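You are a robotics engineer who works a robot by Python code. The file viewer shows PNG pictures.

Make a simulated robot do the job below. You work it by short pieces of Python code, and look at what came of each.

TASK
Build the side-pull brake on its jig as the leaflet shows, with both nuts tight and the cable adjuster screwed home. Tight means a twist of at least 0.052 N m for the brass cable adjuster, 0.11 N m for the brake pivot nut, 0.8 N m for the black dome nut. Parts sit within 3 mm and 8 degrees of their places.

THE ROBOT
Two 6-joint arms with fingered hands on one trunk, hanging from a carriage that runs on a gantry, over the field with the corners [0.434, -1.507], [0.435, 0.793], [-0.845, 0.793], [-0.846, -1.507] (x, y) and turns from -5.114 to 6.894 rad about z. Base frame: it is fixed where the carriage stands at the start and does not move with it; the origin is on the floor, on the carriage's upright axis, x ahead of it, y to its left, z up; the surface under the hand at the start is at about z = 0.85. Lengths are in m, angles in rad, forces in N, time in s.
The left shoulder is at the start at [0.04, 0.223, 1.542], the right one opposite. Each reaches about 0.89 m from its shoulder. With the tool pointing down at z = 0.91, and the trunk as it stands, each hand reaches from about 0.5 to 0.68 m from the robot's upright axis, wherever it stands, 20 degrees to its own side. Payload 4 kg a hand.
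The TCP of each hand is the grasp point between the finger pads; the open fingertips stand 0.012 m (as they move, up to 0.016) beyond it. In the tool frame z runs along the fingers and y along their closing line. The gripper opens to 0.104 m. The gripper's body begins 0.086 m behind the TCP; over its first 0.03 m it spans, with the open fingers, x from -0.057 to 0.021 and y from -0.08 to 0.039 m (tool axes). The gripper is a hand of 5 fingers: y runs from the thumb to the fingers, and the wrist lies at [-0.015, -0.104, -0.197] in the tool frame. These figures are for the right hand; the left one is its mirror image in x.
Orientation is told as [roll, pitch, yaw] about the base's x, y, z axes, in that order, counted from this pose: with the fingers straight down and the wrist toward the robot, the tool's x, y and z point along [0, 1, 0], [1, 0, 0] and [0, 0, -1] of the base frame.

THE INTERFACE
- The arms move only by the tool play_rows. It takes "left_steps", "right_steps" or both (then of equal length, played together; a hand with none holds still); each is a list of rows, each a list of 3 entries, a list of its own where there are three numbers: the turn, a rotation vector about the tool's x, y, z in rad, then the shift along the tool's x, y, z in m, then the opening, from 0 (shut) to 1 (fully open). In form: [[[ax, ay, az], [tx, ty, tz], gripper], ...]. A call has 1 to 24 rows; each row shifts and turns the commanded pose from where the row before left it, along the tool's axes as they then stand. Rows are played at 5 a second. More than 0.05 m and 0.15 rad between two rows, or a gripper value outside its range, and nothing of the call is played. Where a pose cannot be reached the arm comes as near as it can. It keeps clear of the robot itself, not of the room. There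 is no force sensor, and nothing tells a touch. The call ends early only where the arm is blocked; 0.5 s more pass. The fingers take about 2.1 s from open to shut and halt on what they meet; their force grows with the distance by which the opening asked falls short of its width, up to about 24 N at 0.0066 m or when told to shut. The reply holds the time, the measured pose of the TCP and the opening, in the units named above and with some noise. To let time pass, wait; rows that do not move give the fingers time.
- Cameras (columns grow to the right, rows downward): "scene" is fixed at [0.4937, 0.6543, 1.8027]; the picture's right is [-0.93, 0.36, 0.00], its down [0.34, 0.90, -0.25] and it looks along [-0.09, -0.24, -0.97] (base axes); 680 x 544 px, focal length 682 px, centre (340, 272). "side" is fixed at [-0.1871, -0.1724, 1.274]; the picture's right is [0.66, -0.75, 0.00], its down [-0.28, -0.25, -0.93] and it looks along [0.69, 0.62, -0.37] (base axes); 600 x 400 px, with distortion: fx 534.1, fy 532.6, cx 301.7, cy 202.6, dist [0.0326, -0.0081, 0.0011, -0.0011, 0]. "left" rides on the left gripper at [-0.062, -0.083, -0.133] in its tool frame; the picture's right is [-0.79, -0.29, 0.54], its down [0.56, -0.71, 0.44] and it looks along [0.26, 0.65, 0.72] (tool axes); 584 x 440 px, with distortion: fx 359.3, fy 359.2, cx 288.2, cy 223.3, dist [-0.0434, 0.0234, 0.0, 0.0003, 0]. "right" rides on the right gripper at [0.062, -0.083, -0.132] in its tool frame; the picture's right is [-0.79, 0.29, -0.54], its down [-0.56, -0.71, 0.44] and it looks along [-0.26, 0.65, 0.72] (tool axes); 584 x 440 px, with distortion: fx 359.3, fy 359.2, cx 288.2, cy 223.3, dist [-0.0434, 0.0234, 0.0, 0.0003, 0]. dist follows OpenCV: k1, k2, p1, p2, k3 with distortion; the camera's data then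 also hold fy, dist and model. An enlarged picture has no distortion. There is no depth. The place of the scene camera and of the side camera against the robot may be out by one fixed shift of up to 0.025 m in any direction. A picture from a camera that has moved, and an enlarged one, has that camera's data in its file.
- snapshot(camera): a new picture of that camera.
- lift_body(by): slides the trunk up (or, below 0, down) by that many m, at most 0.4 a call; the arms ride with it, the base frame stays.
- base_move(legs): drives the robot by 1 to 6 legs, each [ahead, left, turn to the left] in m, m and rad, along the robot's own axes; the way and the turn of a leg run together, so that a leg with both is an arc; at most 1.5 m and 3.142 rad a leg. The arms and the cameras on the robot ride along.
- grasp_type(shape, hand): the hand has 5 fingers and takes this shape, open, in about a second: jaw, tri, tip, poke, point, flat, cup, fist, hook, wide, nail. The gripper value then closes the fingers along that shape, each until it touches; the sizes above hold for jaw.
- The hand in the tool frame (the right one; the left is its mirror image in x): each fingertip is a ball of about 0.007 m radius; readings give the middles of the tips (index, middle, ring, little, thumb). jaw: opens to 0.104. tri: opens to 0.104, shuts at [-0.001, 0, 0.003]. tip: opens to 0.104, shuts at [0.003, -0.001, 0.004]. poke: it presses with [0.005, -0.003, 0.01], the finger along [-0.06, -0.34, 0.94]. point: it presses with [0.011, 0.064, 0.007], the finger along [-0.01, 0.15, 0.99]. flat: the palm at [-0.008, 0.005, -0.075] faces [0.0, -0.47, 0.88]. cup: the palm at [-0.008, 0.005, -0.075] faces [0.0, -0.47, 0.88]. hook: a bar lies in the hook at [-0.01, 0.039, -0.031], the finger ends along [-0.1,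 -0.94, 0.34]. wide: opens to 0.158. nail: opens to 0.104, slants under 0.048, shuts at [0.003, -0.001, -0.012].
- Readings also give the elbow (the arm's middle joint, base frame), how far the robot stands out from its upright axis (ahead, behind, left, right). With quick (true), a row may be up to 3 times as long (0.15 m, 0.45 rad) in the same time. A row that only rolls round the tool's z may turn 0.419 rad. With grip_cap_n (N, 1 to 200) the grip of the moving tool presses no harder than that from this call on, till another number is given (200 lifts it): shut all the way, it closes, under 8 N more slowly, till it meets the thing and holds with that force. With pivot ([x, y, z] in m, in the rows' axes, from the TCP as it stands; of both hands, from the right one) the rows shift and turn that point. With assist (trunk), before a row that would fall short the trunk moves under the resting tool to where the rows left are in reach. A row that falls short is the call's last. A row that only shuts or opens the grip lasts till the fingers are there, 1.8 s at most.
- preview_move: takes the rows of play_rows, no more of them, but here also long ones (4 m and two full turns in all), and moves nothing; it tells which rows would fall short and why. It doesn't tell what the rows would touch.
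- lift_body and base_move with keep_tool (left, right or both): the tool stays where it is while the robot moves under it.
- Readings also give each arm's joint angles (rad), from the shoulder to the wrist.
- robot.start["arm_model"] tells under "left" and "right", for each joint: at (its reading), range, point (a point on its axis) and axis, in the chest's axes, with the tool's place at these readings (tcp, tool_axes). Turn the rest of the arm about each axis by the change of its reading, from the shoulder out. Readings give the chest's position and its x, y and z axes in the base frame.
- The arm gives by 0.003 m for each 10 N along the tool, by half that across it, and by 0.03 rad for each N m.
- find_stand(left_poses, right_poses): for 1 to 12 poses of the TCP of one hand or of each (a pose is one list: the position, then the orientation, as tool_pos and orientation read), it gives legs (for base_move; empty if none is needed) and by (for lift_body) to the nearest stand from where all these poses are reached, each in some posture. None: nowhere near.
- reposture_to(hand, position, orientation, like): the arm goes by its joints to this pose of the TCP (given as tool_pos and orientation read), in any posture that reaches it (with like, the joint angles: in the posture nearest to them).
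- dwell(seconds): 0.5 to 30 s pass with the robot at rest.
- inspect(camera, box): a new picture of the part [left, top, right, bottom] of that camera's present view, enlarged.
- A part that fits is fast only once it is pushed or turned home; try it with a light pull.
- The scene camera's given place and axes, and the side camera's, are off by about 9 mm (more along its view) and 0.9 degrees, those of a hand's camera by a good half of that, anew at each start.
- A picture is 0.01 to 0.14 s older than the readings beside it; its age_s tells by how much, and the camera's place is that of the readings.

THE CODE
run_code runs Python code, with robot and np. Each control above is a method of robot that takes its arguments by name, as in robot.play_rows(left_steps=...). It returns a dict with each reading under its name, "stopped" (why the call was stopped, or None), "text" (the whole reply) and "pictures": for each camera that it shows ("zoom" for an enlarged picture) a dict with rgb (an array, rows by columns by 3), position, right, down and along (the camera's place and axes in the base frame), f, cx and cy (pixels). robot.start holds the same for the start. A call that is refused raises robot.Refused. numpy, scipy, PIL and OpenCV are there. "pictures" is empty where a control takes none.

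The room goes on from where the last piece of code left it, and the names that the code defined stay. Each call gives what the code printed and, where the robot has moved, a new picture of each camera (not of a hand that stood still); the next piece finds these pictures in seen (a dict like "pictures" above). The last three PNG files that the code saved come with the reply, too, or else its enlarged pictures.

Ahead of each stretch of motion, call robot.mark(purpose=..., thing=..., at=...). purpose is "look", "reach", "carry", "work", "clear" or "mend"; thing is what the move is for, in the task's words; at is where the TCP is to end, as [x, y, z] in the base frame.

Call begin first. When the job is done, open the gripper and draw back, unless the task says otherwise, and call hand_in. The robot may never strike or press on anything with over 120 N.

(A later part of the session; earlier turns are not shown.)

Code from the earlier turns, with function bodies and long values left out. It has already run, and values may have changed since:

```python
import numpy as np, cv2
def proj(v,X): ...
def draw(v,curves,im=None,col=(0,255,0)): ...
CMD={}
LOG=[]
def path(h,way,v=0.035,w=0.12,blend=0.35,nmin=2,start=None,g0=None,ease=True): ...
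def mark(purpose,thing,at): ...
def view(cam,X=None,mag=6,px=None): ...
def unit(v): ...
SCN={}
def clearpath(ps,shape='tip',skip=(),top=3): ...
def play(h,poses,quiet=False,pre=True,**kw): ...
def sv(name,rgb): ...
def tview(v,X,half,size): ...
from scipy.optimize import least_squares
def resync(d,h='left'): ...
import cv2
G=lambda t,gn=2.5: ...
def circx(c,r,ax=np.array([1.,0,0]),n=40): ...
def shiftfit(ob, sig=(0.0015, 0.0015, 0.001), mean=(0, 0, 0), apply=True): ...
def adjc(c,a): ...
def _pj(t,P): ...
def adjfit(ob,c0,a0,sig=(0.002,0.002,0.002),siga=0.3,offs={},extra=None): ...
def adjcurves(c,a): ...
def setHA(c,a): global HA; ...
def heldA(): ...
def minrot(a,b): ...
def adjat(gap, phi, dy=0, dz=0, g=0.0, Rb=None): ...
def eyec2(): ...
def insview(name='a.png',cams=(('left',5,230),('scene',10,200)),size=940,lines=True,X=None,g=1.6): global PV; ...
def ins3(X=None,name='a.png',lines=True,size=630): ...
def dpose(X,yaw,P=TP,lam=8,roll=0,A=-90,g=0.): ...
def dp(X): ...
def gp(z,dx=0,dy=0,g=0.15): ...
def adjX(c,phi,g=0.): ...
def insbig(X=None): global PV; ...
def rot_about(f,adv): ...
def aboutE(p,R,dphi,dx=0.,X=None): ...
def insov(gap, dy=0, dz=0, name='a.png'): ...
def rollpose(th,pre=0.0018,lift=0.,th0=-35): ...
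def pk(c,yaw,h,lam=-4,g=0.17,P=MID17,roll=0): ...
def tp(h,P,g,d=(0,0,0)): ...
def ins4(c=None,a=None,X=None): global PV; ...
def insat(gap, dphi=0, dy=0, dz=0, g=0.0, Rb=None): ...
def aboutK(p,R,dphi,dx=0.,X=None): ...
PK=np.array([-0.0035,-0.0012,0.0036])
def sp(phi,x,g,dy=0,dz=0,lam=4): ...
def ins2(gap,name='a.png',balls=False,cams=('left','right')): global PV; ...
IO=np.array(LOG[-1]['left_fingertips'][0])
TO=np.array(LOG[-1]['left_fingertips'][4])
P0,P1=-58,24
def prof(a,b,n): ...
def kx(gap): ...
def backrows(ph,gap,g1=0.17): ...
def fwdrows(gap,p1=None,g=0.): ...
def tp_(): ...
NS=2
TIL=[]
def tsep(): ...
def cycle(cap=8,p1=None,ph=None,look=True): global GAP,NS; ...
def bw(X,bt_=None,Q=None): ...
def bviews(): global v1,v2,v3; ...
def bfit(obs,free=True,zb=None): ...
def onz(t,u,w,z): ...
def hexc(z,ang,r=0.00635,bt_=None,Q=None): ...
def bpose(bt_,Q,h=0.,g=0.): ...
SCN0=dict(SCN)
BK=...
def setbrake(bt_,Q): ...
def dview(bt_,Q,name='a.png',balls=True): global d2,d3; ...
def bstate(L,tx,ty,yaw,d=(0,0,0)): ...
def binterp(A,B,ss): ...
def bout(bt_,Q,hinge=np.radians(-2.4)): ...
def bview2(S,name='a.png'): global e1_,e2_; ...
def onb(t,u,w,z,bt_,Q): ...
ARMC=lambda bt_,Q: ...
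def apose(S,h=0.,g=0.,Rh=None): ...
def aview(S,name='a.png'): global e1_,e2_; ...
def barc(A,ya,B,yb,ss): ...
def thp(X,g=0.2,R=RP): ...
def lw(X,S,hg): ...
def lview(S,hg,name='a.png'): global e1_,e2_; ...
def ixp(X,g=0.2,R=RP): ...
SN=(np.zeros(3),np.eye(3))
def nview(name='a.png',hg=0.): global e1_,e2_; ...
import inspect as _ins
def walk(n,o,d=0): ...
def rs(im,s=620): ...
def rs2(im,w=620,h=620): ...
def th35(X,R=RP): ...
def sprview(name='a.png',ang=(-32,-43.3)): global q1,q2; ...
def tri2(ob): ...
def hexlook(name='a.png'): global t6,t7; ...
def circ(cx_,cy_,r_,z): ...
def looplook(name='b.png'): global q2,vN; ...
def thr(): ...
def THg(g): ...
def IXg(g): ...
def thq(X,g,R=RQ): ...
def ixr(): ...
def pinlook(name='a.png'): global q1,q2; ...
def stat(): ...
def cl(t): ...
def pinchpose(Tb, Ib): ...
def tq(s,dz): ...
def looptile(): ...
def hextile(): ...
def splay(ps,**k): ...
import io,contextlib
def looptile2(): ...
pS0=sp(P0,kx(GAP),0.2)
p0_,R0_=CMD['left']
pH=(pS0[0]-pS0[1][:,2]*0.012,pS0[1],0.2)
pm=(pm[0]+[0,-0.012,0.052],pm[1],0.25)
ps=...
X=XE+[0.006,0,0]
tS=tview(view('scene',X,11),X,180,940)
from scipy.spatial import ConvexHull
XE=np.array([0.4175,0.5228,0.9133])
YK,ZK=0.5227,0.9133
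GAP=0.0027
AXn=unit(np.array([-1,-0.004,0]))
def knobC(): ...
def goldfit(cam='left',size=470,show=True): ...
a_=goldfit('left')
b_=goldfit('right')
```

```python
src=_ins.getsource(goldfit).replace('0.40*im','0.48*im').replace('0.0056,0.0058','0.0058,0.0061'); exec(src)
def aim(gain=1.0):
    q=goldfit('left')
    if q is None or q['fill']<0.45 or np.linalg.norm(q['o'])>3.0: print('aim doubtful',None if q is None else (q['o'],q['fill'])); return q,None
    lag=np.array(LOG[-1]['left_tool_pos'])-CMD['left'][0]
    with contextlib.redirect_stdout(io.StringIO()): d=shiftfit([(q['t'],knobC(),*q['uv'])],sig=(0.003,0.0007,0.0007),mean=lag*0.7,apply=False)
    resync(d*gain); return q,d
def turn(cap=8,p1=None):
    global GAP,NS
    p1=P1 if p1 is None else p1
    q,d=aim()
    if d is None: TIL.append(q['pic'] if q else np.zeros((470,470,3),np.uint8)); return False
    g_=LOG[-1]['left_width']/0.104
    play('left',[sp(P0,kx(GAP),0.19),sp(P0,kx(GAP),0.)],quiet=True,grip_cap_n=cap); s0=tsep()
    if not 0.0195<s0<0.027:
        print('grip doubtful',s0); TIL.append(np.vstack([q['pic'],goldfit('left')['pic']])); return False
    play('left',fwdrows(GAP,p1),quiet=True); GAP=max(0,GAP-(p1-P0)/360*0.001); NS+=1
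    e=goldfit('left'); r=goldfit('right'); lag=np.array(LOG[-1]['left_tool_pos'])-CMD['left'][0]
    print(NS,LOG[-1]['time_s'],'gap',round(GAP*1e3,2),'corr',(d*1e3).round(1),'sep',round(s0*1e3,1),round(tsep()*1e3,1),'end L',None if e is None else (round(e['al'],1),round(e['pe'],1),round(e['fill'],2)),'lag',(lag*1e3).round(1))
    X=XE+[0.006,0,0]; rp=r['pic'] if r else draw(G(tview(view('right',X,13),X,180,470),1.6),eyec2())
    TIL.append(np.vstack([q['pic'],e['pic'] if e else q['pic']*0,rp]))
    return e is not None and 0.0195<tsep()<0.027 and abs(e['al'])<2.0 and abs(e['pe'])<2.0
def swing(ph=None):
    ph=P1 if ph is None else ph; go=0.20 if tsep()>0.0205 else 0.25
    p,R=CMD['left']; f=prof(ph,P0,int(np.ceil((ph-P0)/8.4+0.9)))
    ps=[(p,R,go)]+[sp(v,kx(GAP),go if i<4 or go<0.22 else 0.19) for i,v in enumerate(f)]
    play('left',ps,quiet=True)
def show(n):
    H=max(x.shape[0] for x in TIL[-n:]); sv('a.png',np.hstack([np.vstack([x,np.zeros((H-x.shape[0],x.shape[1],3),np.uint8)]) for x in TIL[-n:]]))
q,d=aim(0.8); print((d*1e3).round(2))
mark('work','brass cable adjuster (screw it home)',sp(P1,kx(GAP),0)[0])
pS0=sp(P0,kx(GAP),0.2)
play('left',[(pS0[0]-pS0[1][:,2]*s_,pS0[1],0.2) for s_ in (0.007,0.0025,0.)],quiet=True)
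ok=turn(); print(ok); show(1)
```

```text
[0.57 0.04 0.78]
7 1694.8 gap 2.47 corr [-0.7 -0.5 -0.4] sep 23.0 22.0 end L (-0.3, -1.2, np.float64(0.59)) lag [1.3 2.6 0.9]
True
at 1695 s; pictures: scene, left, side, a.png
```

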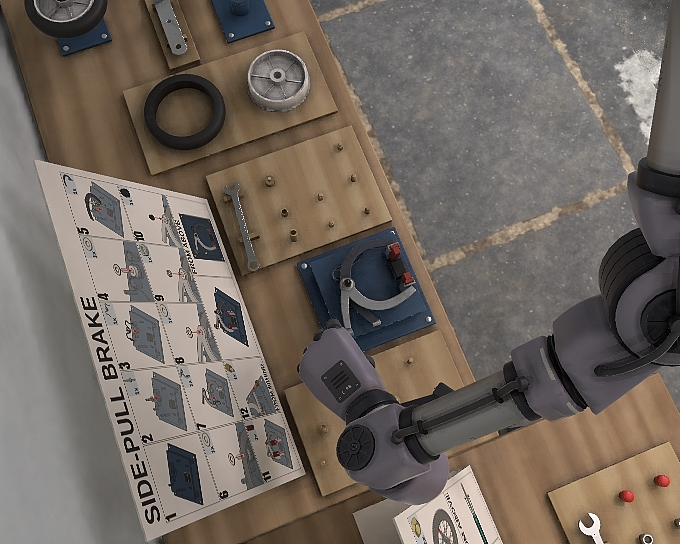

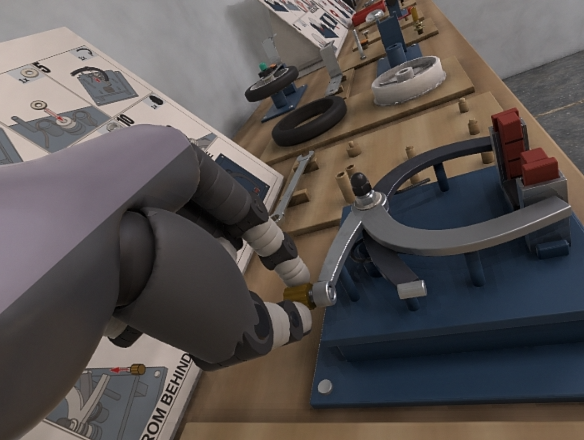

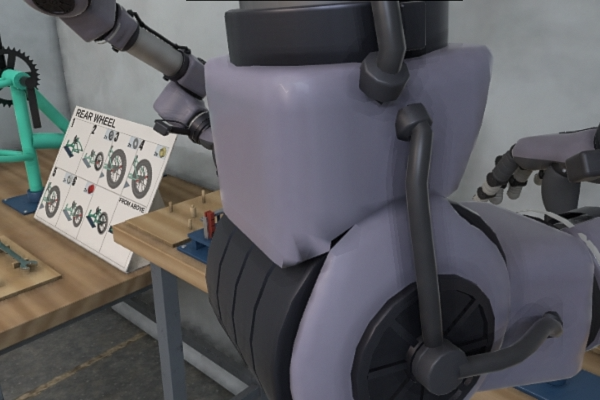

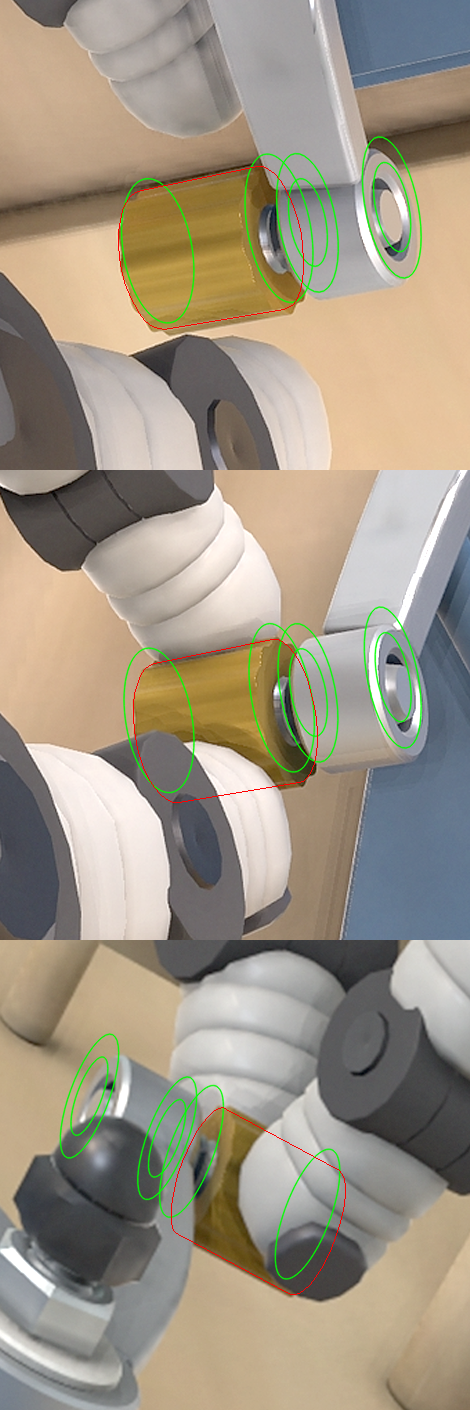

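```python
p,R=CMD['left']; play('left',[(p,R,0.2)],quiet=True); stat()
e=goldfit('left'); print(e['o'],e['al'],e['pe'],e['fill'])
ins2(GAP,'a.png',balls=True,cams=('left','right'))
print(IO,TO)
```

```text
lag [-0.7  0.1 -0.5] [-0.222, -0.361, -1.19] w 0.0212 thumb [0.4232 0.5392 0.9067] index [0.4286 0.5055 0.9194]
[[-7.4, 17.0, 4.4], [-0.2, -18.6, 2.7]]
[-1.2135  1.3798] 1.4434433864329863 -1.1370730839853656 0.9100711574750595
[-0.0075  0.018   0.0053] [ 0.0002 -0.0198  0.0035]
at 1696 s; pictures: scene, left, side, a.png
```

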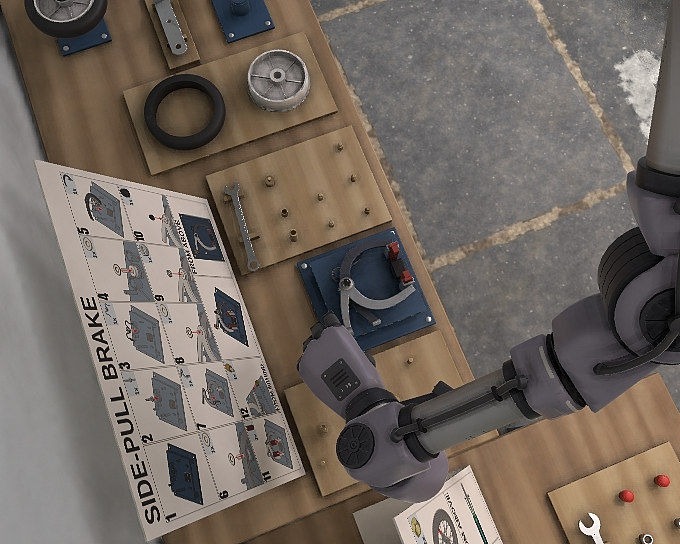

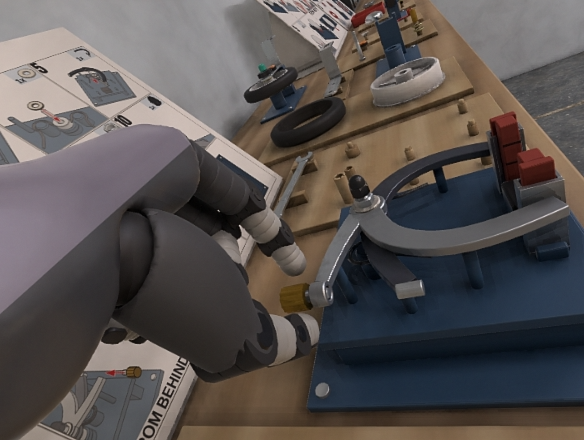

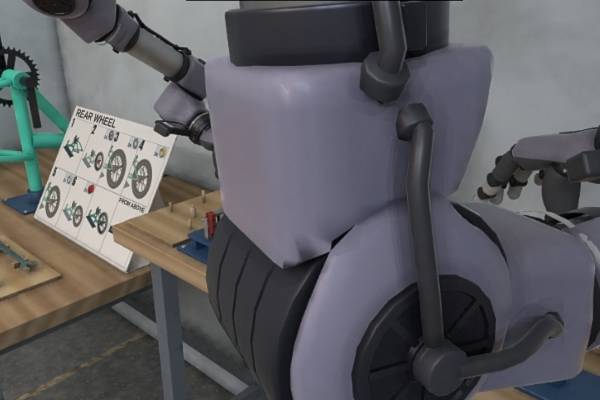

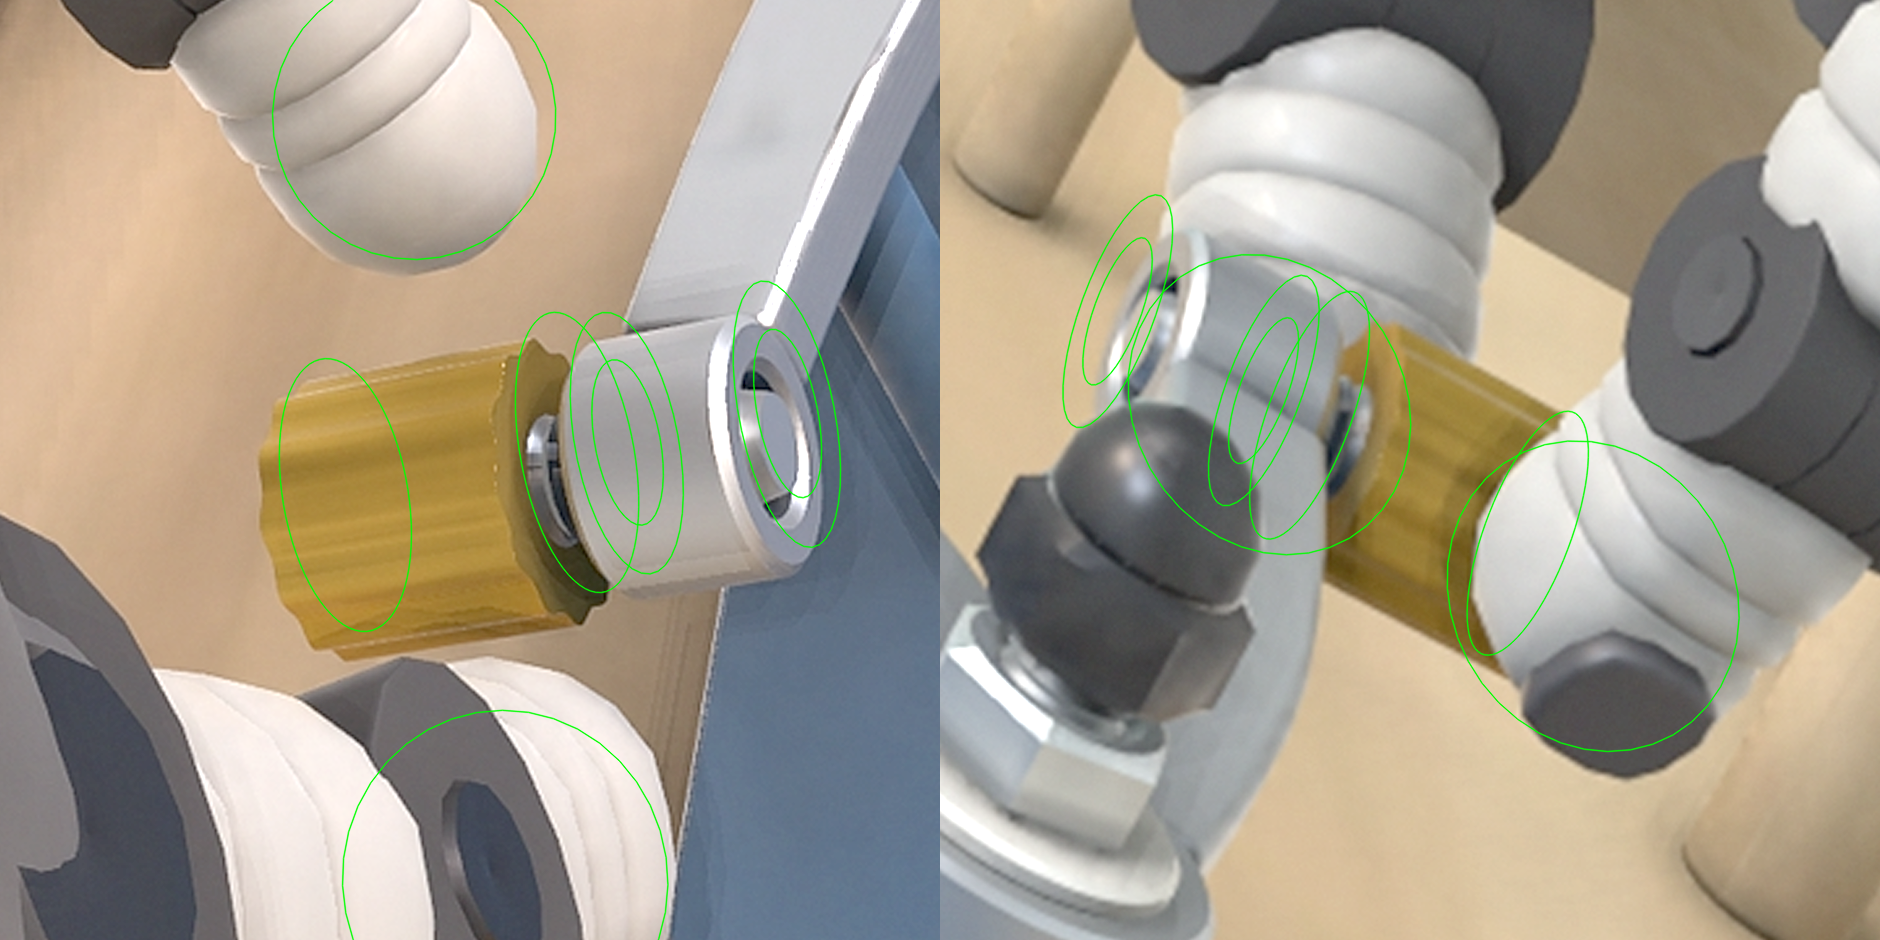

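```python
def aim(gain=1.0):
    q=goldfit('left')
    if q is None or q['fill']<0.6 or np.linalg.norm(q['o'])>3.2: print('aim doubtful',None if q is None else (q['o'],q['fill'])); return q,None
    with contextlib.redirect_stdout(io.StringIO()): d=shiftfit([(q['t'],knobC(),*q['uv'])],sig=(0.003,0.001,0.001),mean=(0,0,0),apply=False)
    resync(d*gain); return q,d
def cyc(opened=False,cap=8):
    if not opened:
        p,R=CMD['left']; play('left',[(p,R,0.20 if tsep()>0.0205 else 0.25)],quiet=True)
    q,d=aim(0.8)
    if d is None: TIL.append(q['pic']); return False
    print('  P1 corr',(d*1e3).round(1),end=' ')
    f=prof(P1,P0,int(np.ceil((P1-P0)/8.4+0.9)))
    play('left',[sp(v,kx(GAP),0.2) for v in f],quiet=True)
    return turn(cap)
n_=0
for i in range(2):
    n_+=1
    if not cyc(opened=(i==0)): print('stop'); break
show(n_)
```

```text
P1 corr [-1.5 -0.8  0.7] 8 1703.8 gap 2.24 corr [-0.9  0.2  0.1] sep 23.6 21.7 end L (-0.2, 0.2, np.float64(0.68)) lag [ 0.9  1.5 -0.8]
  P1 corr [-1.3  0.5 -0.6] 9 1713.0 gap 2.02 corr [ 0.9 -0.7 -0.5] sep 22.7 22.2 end L (-0.0, -1.3, np.float64(0.64)) lag [1.9 1.7 0.3]
at 1713 s; pictures: scene, left, side, a.png
```

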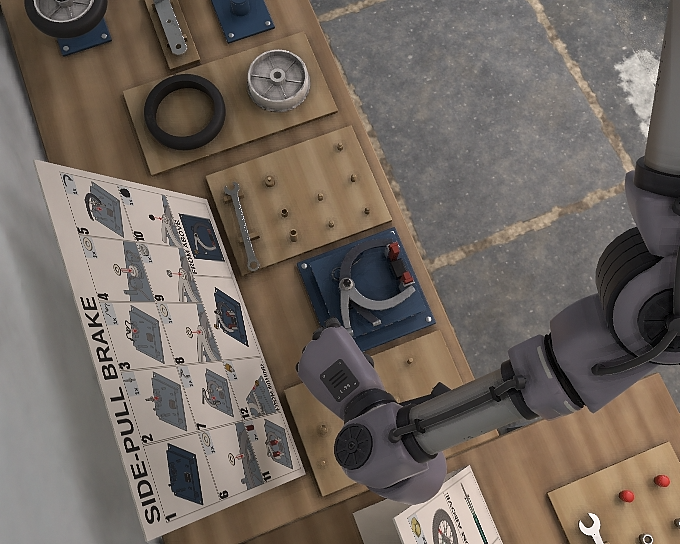

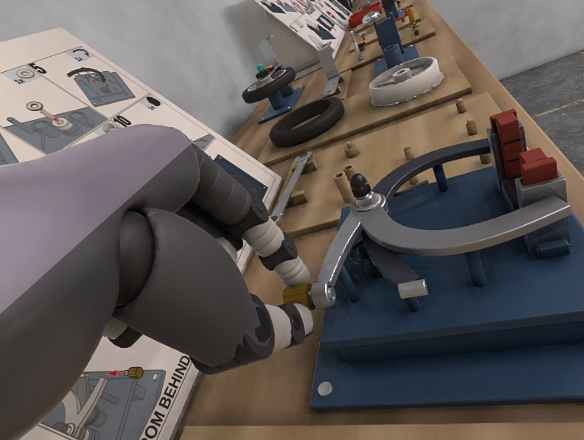

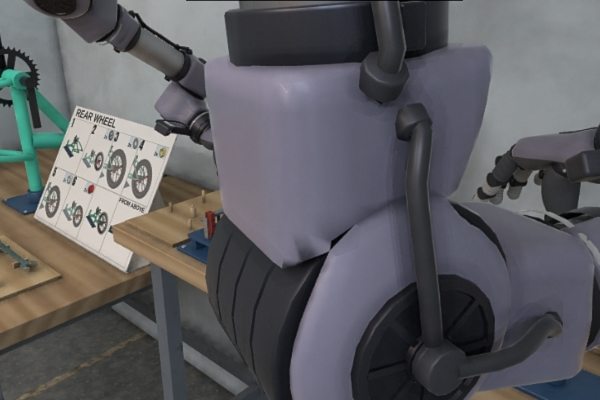

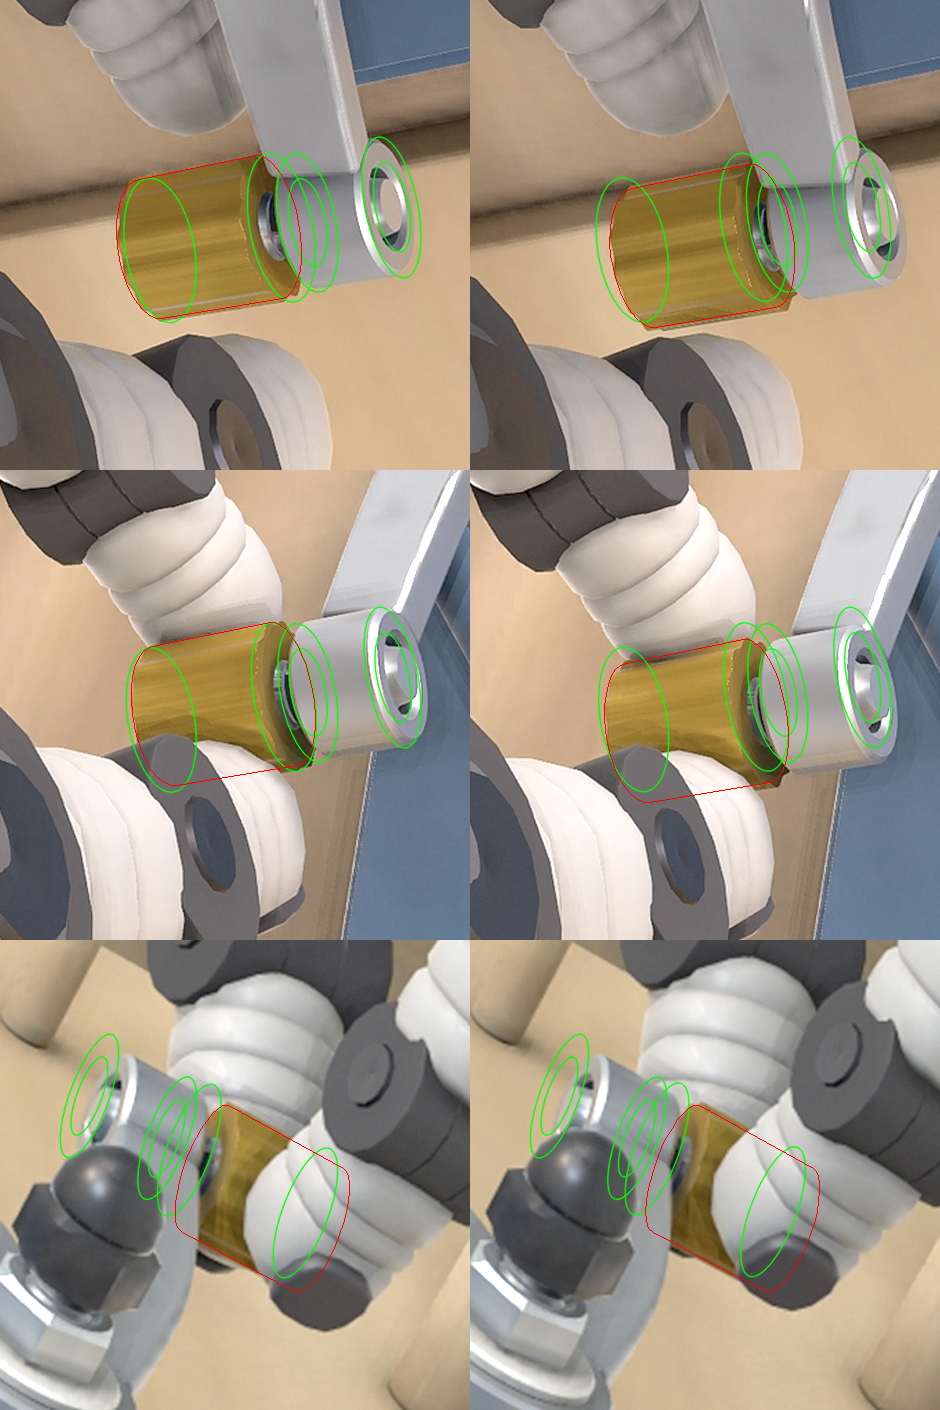

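```python
ZK=0.9130; YK=0.5228
def cyc(opened=False,cap=8,p1=None):
    if not opened:
        p,R=CMD['left']; play('left',[(p,R,0.20 if tsep()>0.0205 else 0.25)],quiet=True)
    q,d=aim(0.0)
    if d is None: TIL.append(q['pic']); return False
    resync(d*np.array([0.3,0.6,0.6])); print('  P1 off',(d*1e3).round(1),end=' ')
    f=prof(P1,P0,int(np.ceil((P1-P0)/8.4+0.9)))
    play('left',[sp(v,kx(GAP),0.2) for v in f],quiet=True)
    return turn(cap,p1)
def gapview(name='b.png'):
    e=goldfit('left',940); t=e['t']; c=knobC(); sc=np.linalg.norm(np.array(proj(t,c+np.array(t['right'])*0.001))-proj(t,c))
    sh=(np.array(t['right'])*e['o'][0]+np.array(t['down'])*e['o'][1])*0.001
    ov=[np.asarray(q)+sh for q in eyec2()+adjc(c,AXn)[:2]]
    X=XE+[0.002,0,0]; t2_=tview(view('right',X,16),X,150,940)
    sv(name,np.hstack([draw(G(t,1.6),ov),draw(G(t2_,1.7),[])])); print('px per mm',round(sc,1),round(np.linalg.norm(np.array(proj(t2_,X+[0.001,0,0]))-proj(t2_,X)),1))
n_=0
for i in range(3):
    n_+=1
    if not cyc(): print('stop'); break
show(n_); gapview()
```

```text
P1 off [-1.3 -0.5  0.5] 10 1722.0 gap 1.79 corr [-0.4  0.1  0. ] sep 23.2 22.4 end L (1.2, 0.1, np.float64(0.68)) lag [ 1.5  0.8 -1.5]
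  P1 off [-1.6  0.2 -0.3] 11 1730.7 gap 1.56 corr [-0.3  0.7  0.5] sep 24.2 22.8 end L (1.9, 0.7, np.float64(0.69)) lag [ 1.   0.3 -2.1]
  P1 off [-2.1 -0.  -0.1] 12 1739.1 gap 1.33 corr [ 0.3 -1.  -0.7] sep 23.8 23.6 end L (1.3, -0.3, np.float64(0.65)) lag [ 2.2 -0.1 -0.6]
px per mm 23.1 32.2
at 1739 s; pictures: scene, side, a.png, b.png
```

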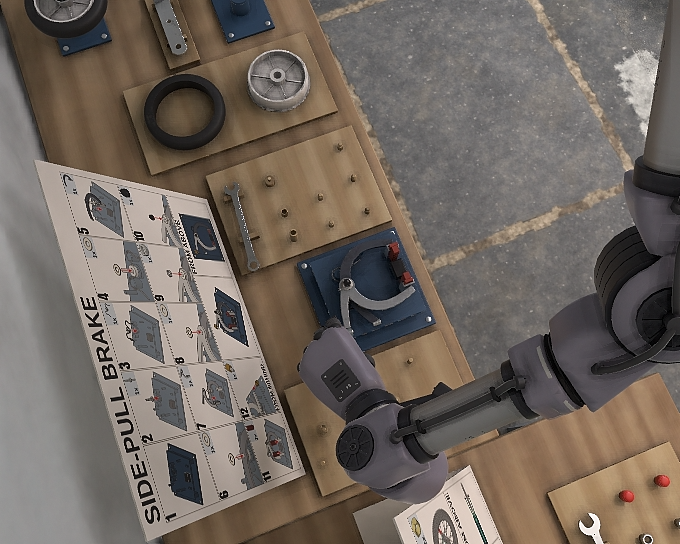

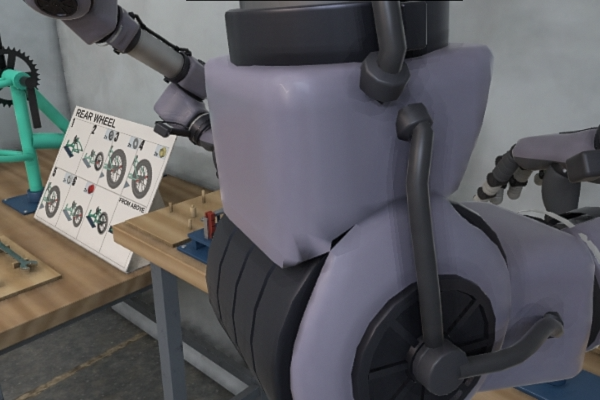

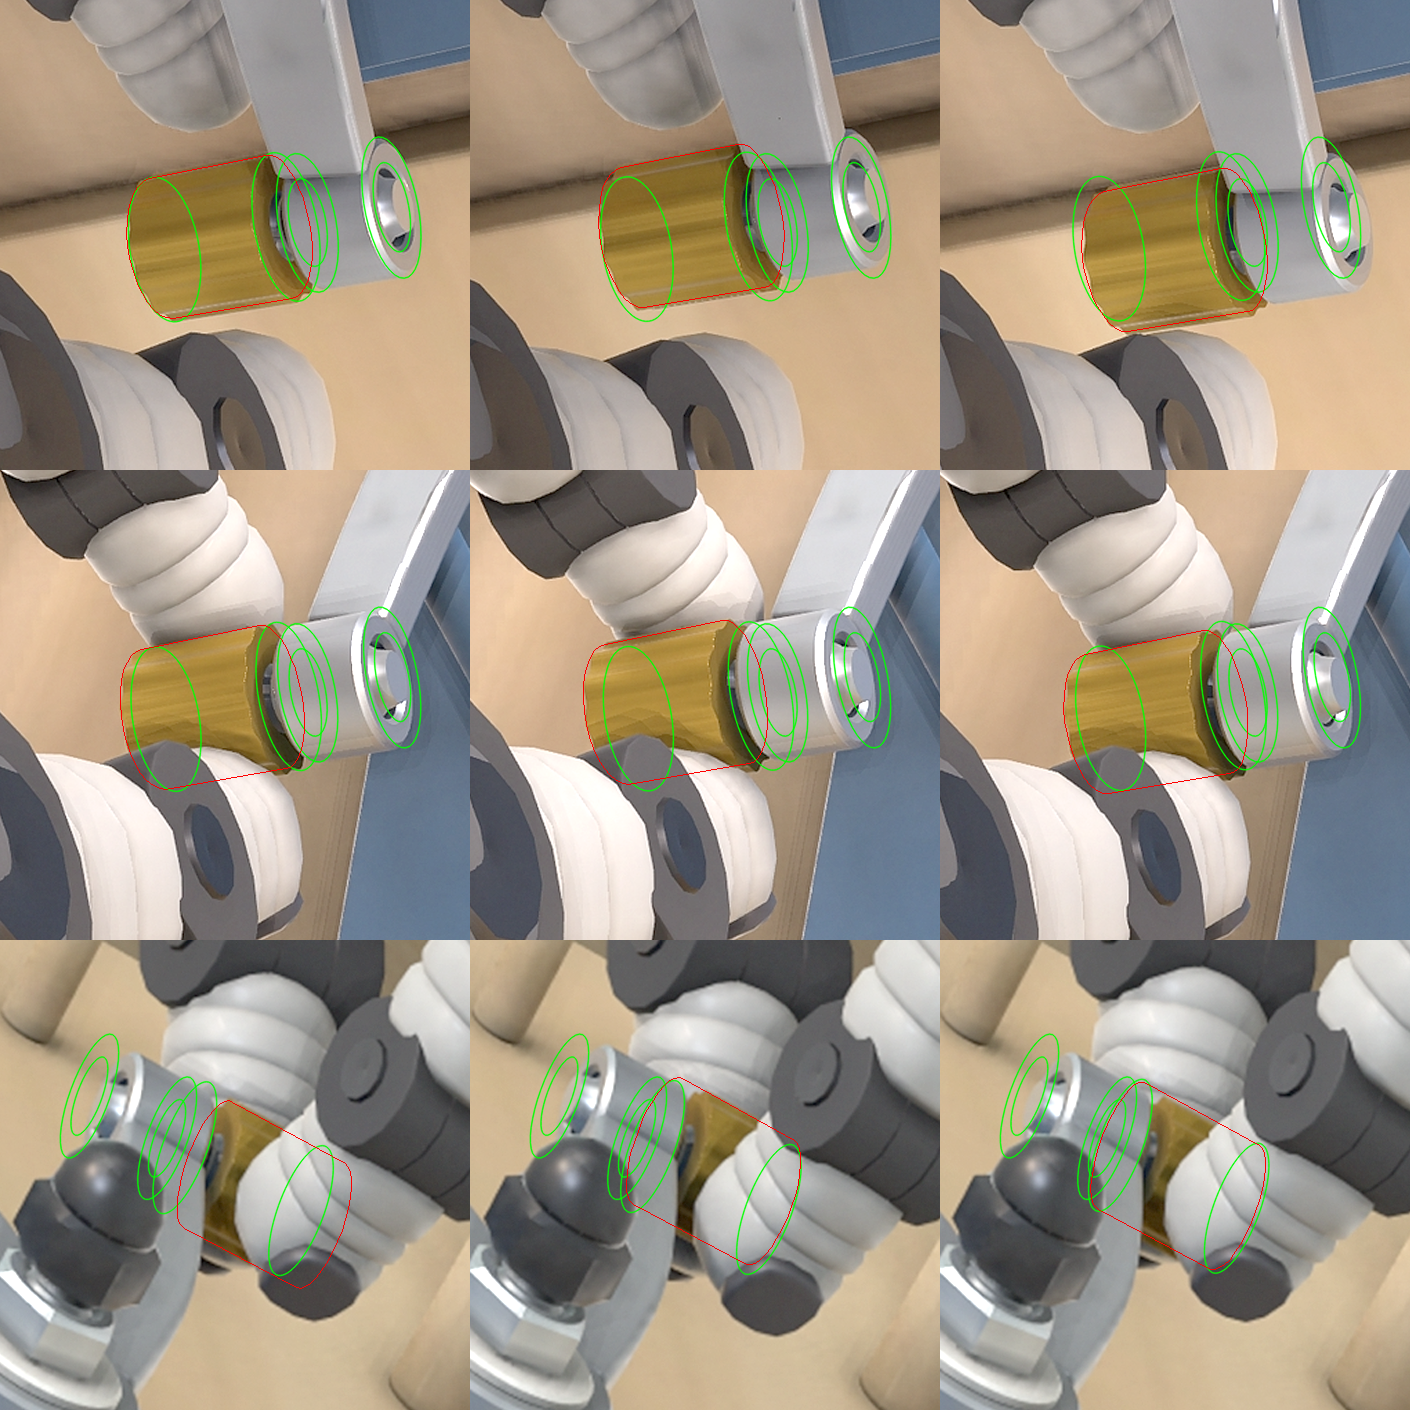

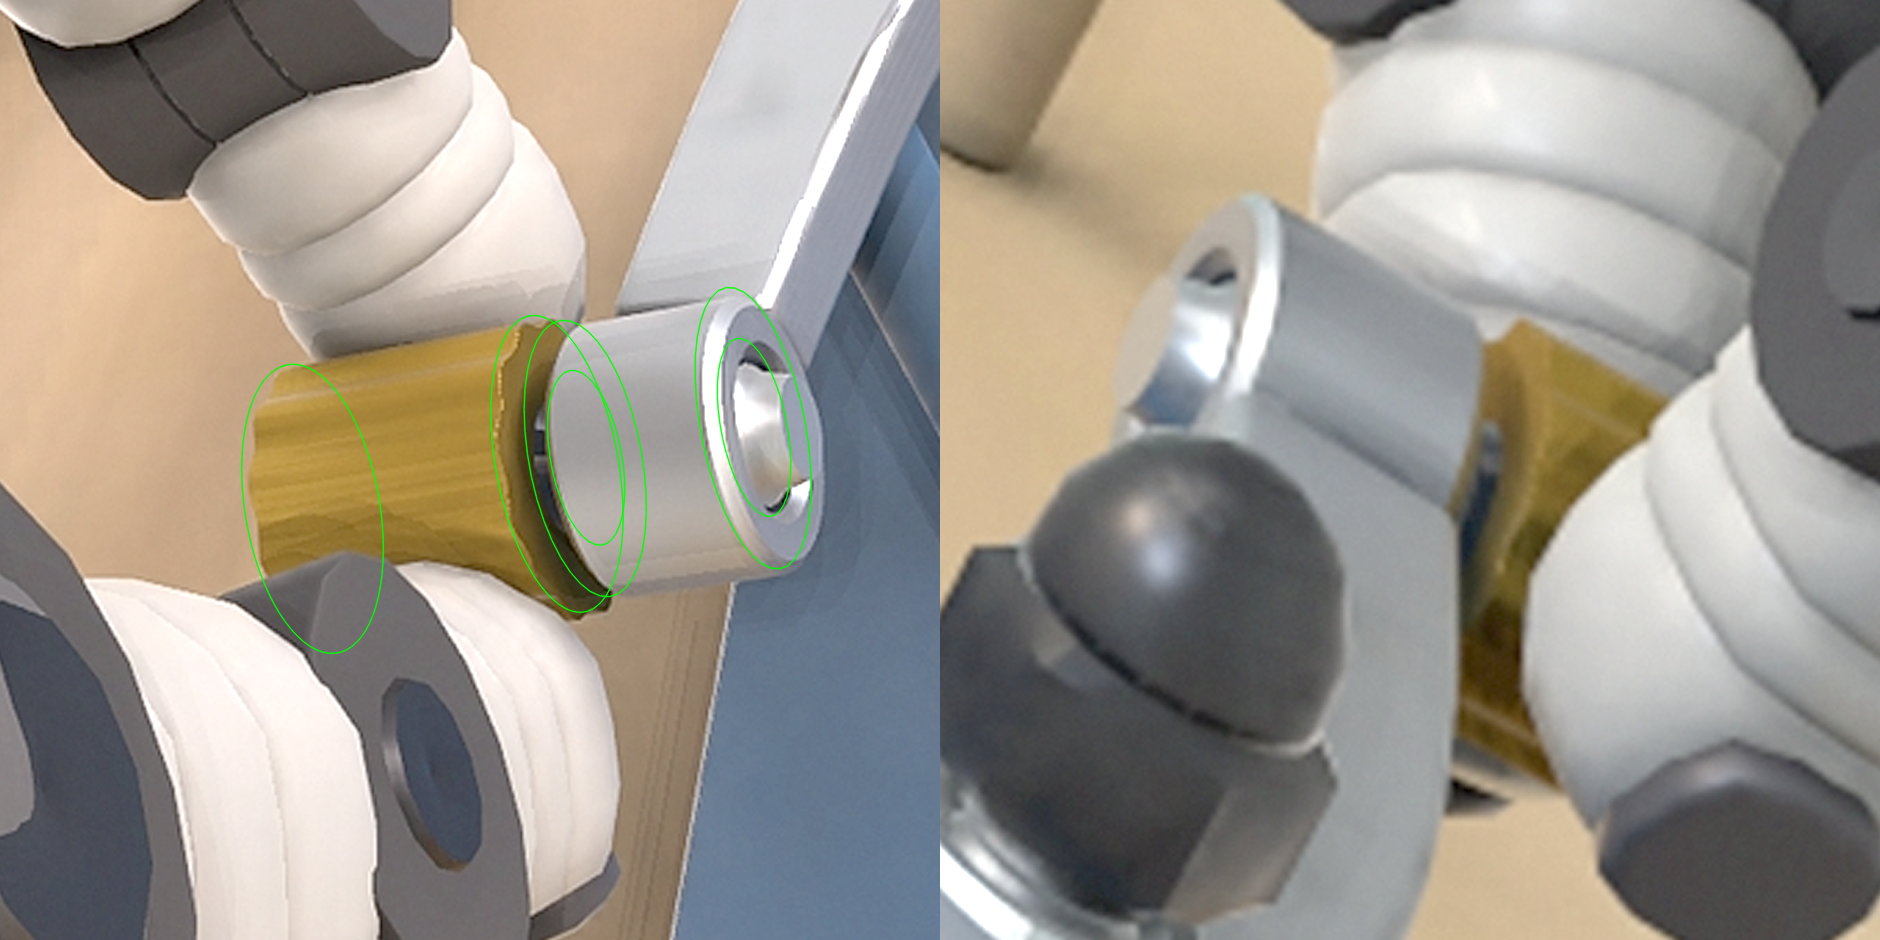

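```python
GAP=0.00145
XO=0.0013
def xo(v): return XO*(v-P0)/(P1-P0)
def fwdrows(gap,p1=None,g=0.):
    p1=P1 if p1 is None else p1
    f=prof(P0,p1,int(np.ceil((p1-P0)/8.4+0.9)))
    return [sp(v,kx(max(0,gap-(v-P0)/360*0.001))+xo(v),g) for v in f]
def cyc(opened=False,cap=8,p1=None,ph=None):
    ph=P1 if ph is None else ph
    if not opened:
        p,R=CMD['left']; play('left',[(p,R,0.20 if tsep()>0.0205 else 0.25)],quiet=True)
    q,d=aim(0.0)
    if d is None: TIL.append(q['pic']); return False
    resync((d+[0.001*(ph-P0)/(P1-P0),0,0])*np.array([0.5,0.6,0.6])); print('  P1 off',(d*1e3).round(1),end=' ')
    f=prof(ph,P0,int(np.ceil((ph-P0)/8.4+0.9)))
    play('left',[sp(v,kx(GAP)+xo(v),0.2) for v in f],quiet=True)
    return turn(cap,p1)
exec(_ins.getsource(turn).replace("abs(e['al'])<2.0","abs(e['al'])<2.8"))
n_=0
for i in range(3):
    n_+=1
    if not cyc(): print('stop'); break
show(n_); gapview()
```

```text
P1 off [-1.8  0.1 -0.2] 13 1748.1 gap 1.22 corr [-1.5 -0.5 -0.5] sep 22.9 23.1 end L (1.4, 0.6, np.float64(0.71)) lag [ 1.4 -0.1 -1.5]
  P1 off [ 0.8  0.6 -0.5] 14 1756.8 gap 0.99 corr [-0.3 -0.2 -0.2] sep 24.4 22.7 end L (0.9, -0.8, np.float64(0.64)) lag [1.6 0.4 0.9]
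  P1 off [-0.3 -0.3  0.3] 15 1766.2 gap 0.77 corr [0.3 0.3 0.2] sep 23.3 23.1 end L (0.6, -1.8, np.float64(0.53)) lag [1.3 1.7 1.5]
px per mm 23.2 32.2
at 1766 s; pictures: scene, side, a.png, b.png
```

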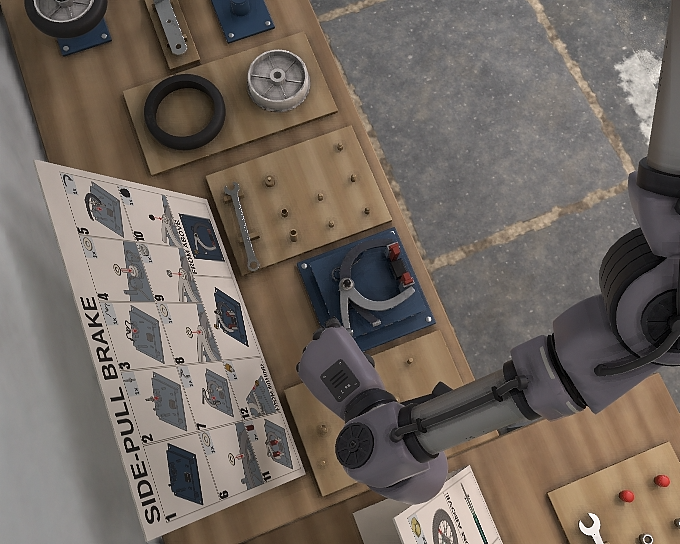

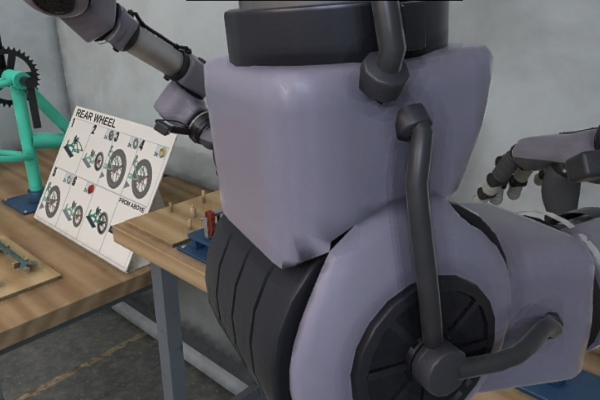

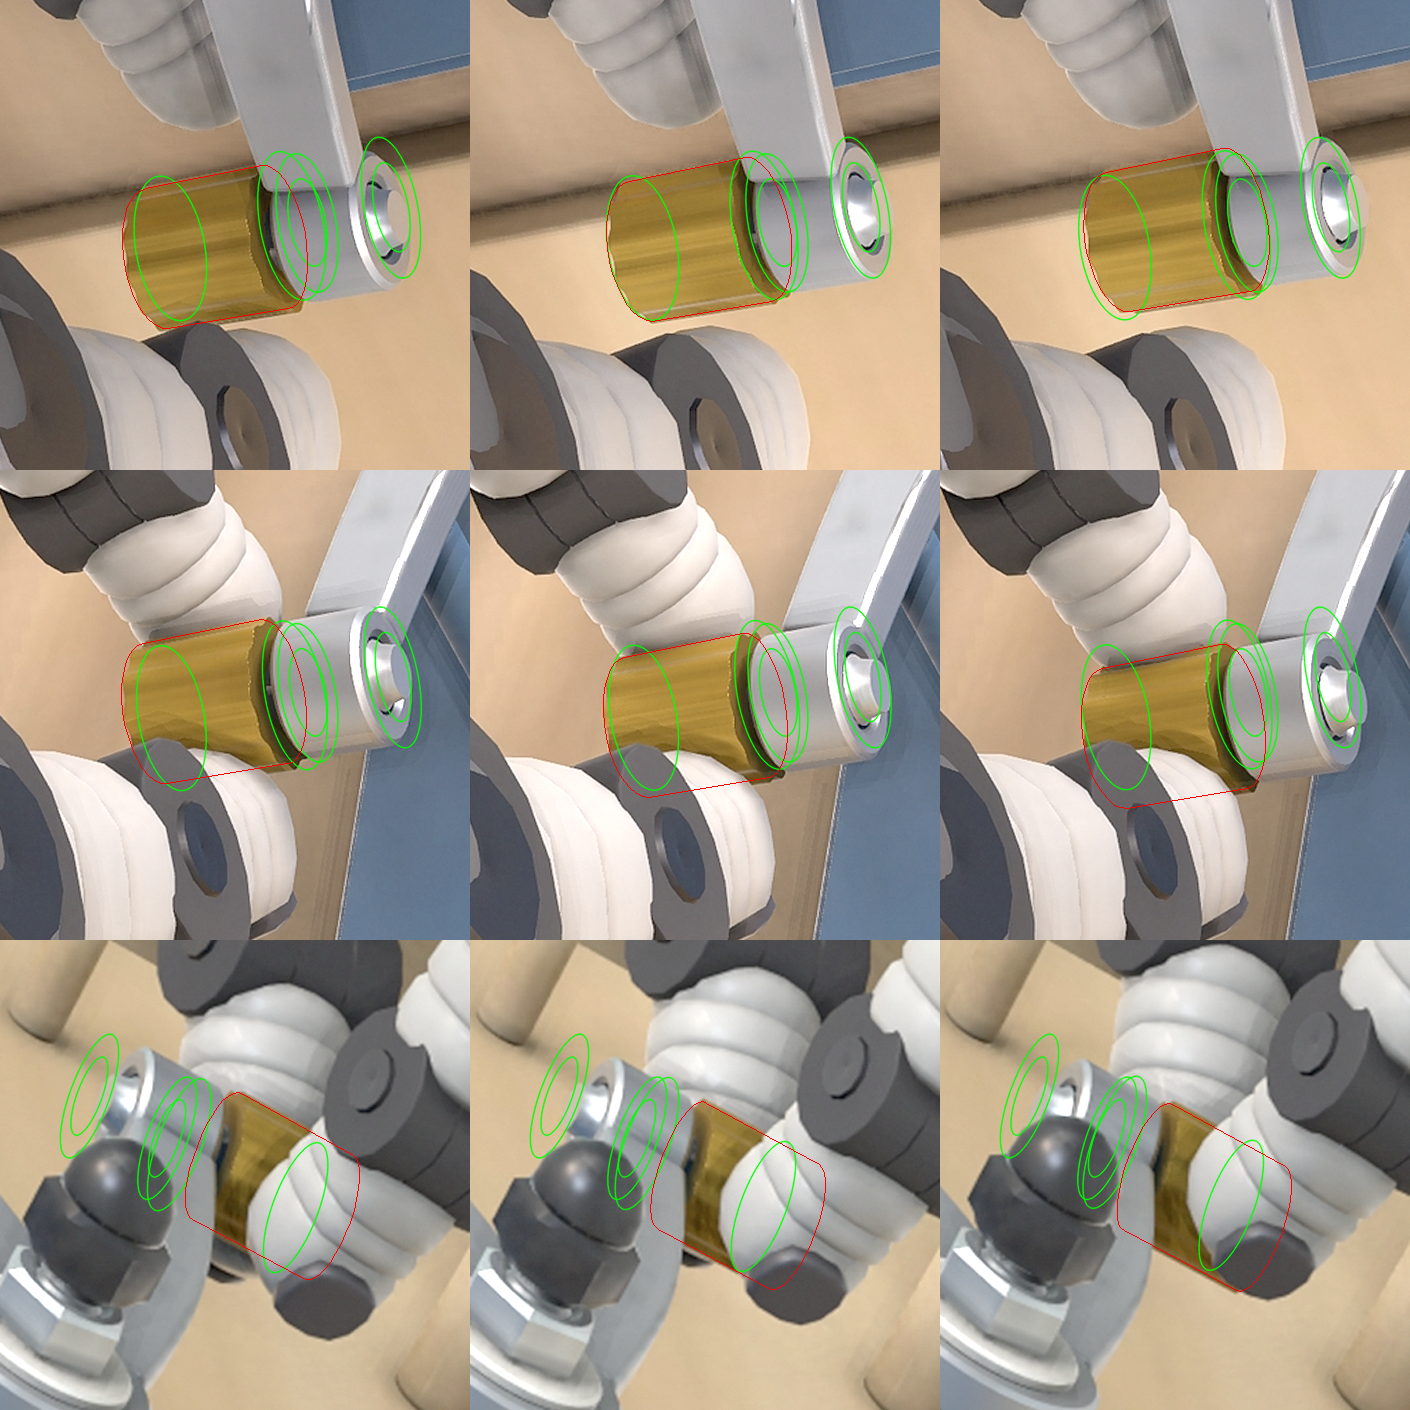

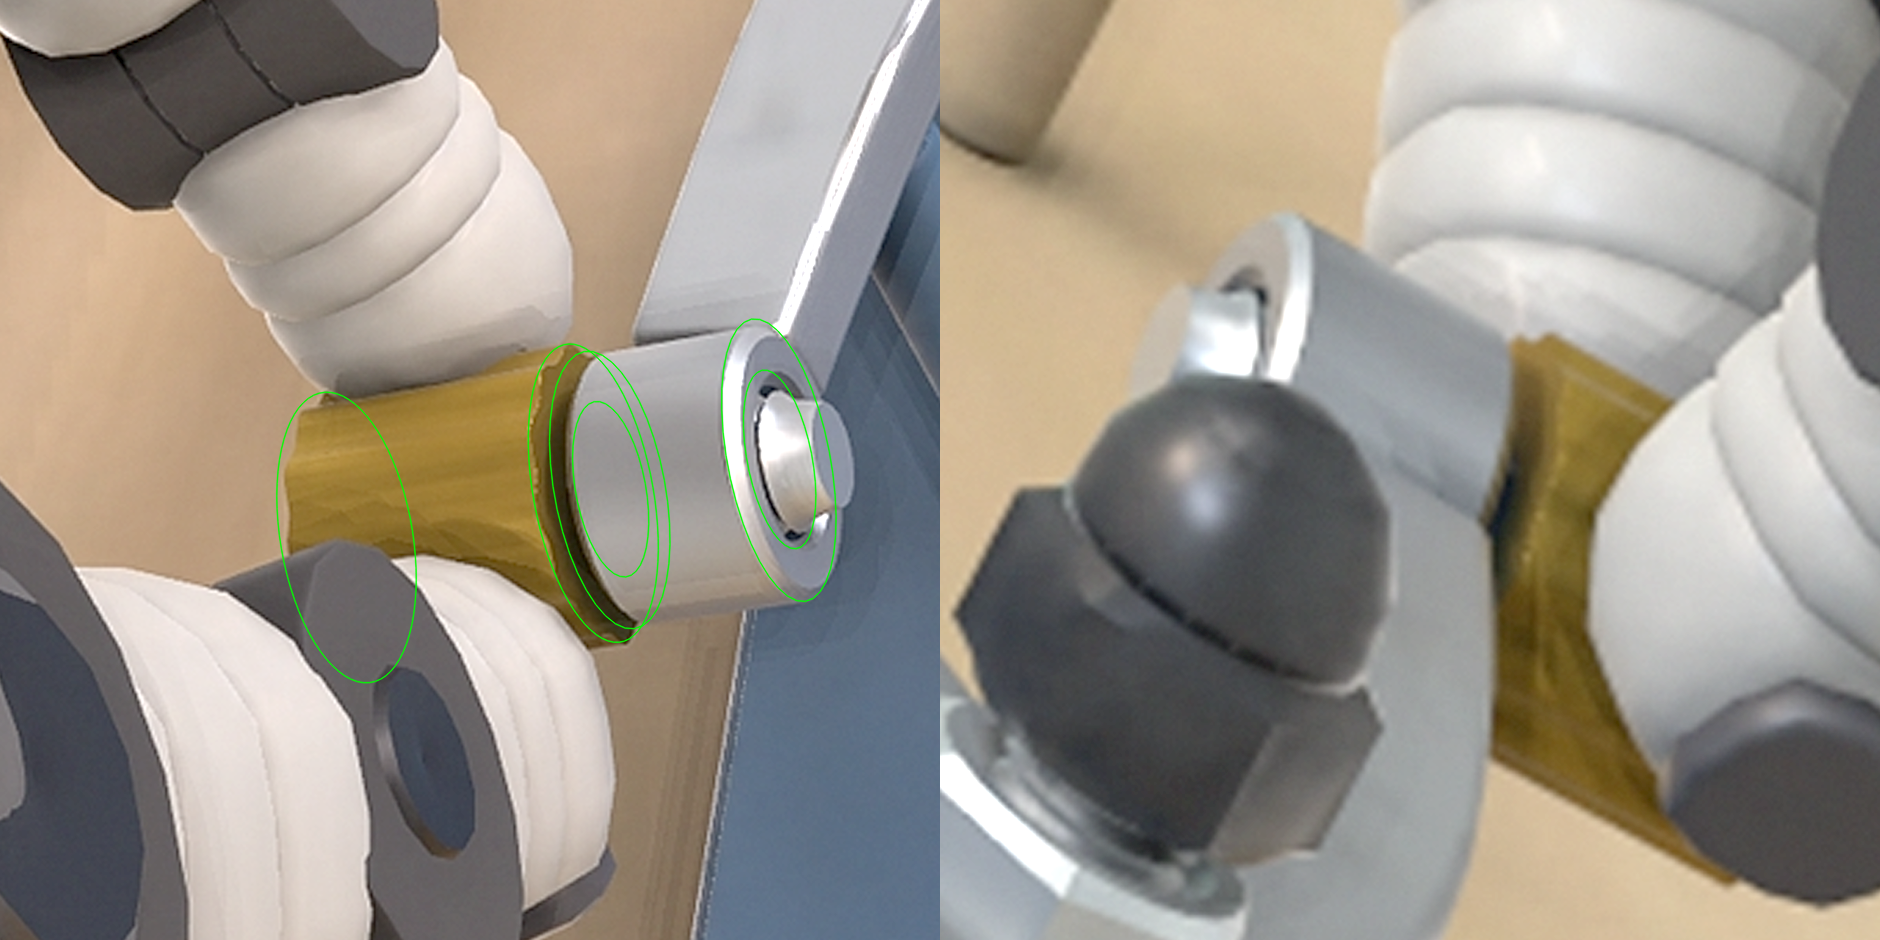

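```python
PK=np.array([-0.0035,-0.0012,0.0031])
n_=0
for i in range(2):
    n_+=1
    if not cyc(): print('stop'); break
show(n_); gapview()
```

```text
P1 off [-0.4 -0.7  0.7] 16 1774.6 gap 0.54 corr [0.2 0.3 0.2] sep 23.9 23.1 end L (1.8, 0.4, np.float64(0.57)) lag [1.3 0.6 1.4]
  P1 off [-2.1 -1.   0.9] 17 1783.2 gap 0.31 corr [-0.9  1.1  0.7] sep 24.2 22.6 end L (2.0, -0.0, np.float64(0.61)) lag [ 2.1  0.6 -1. ]
px per mm 23.2 32.2
at 1783 s; pictures: scene, side, a.png, b.png
```

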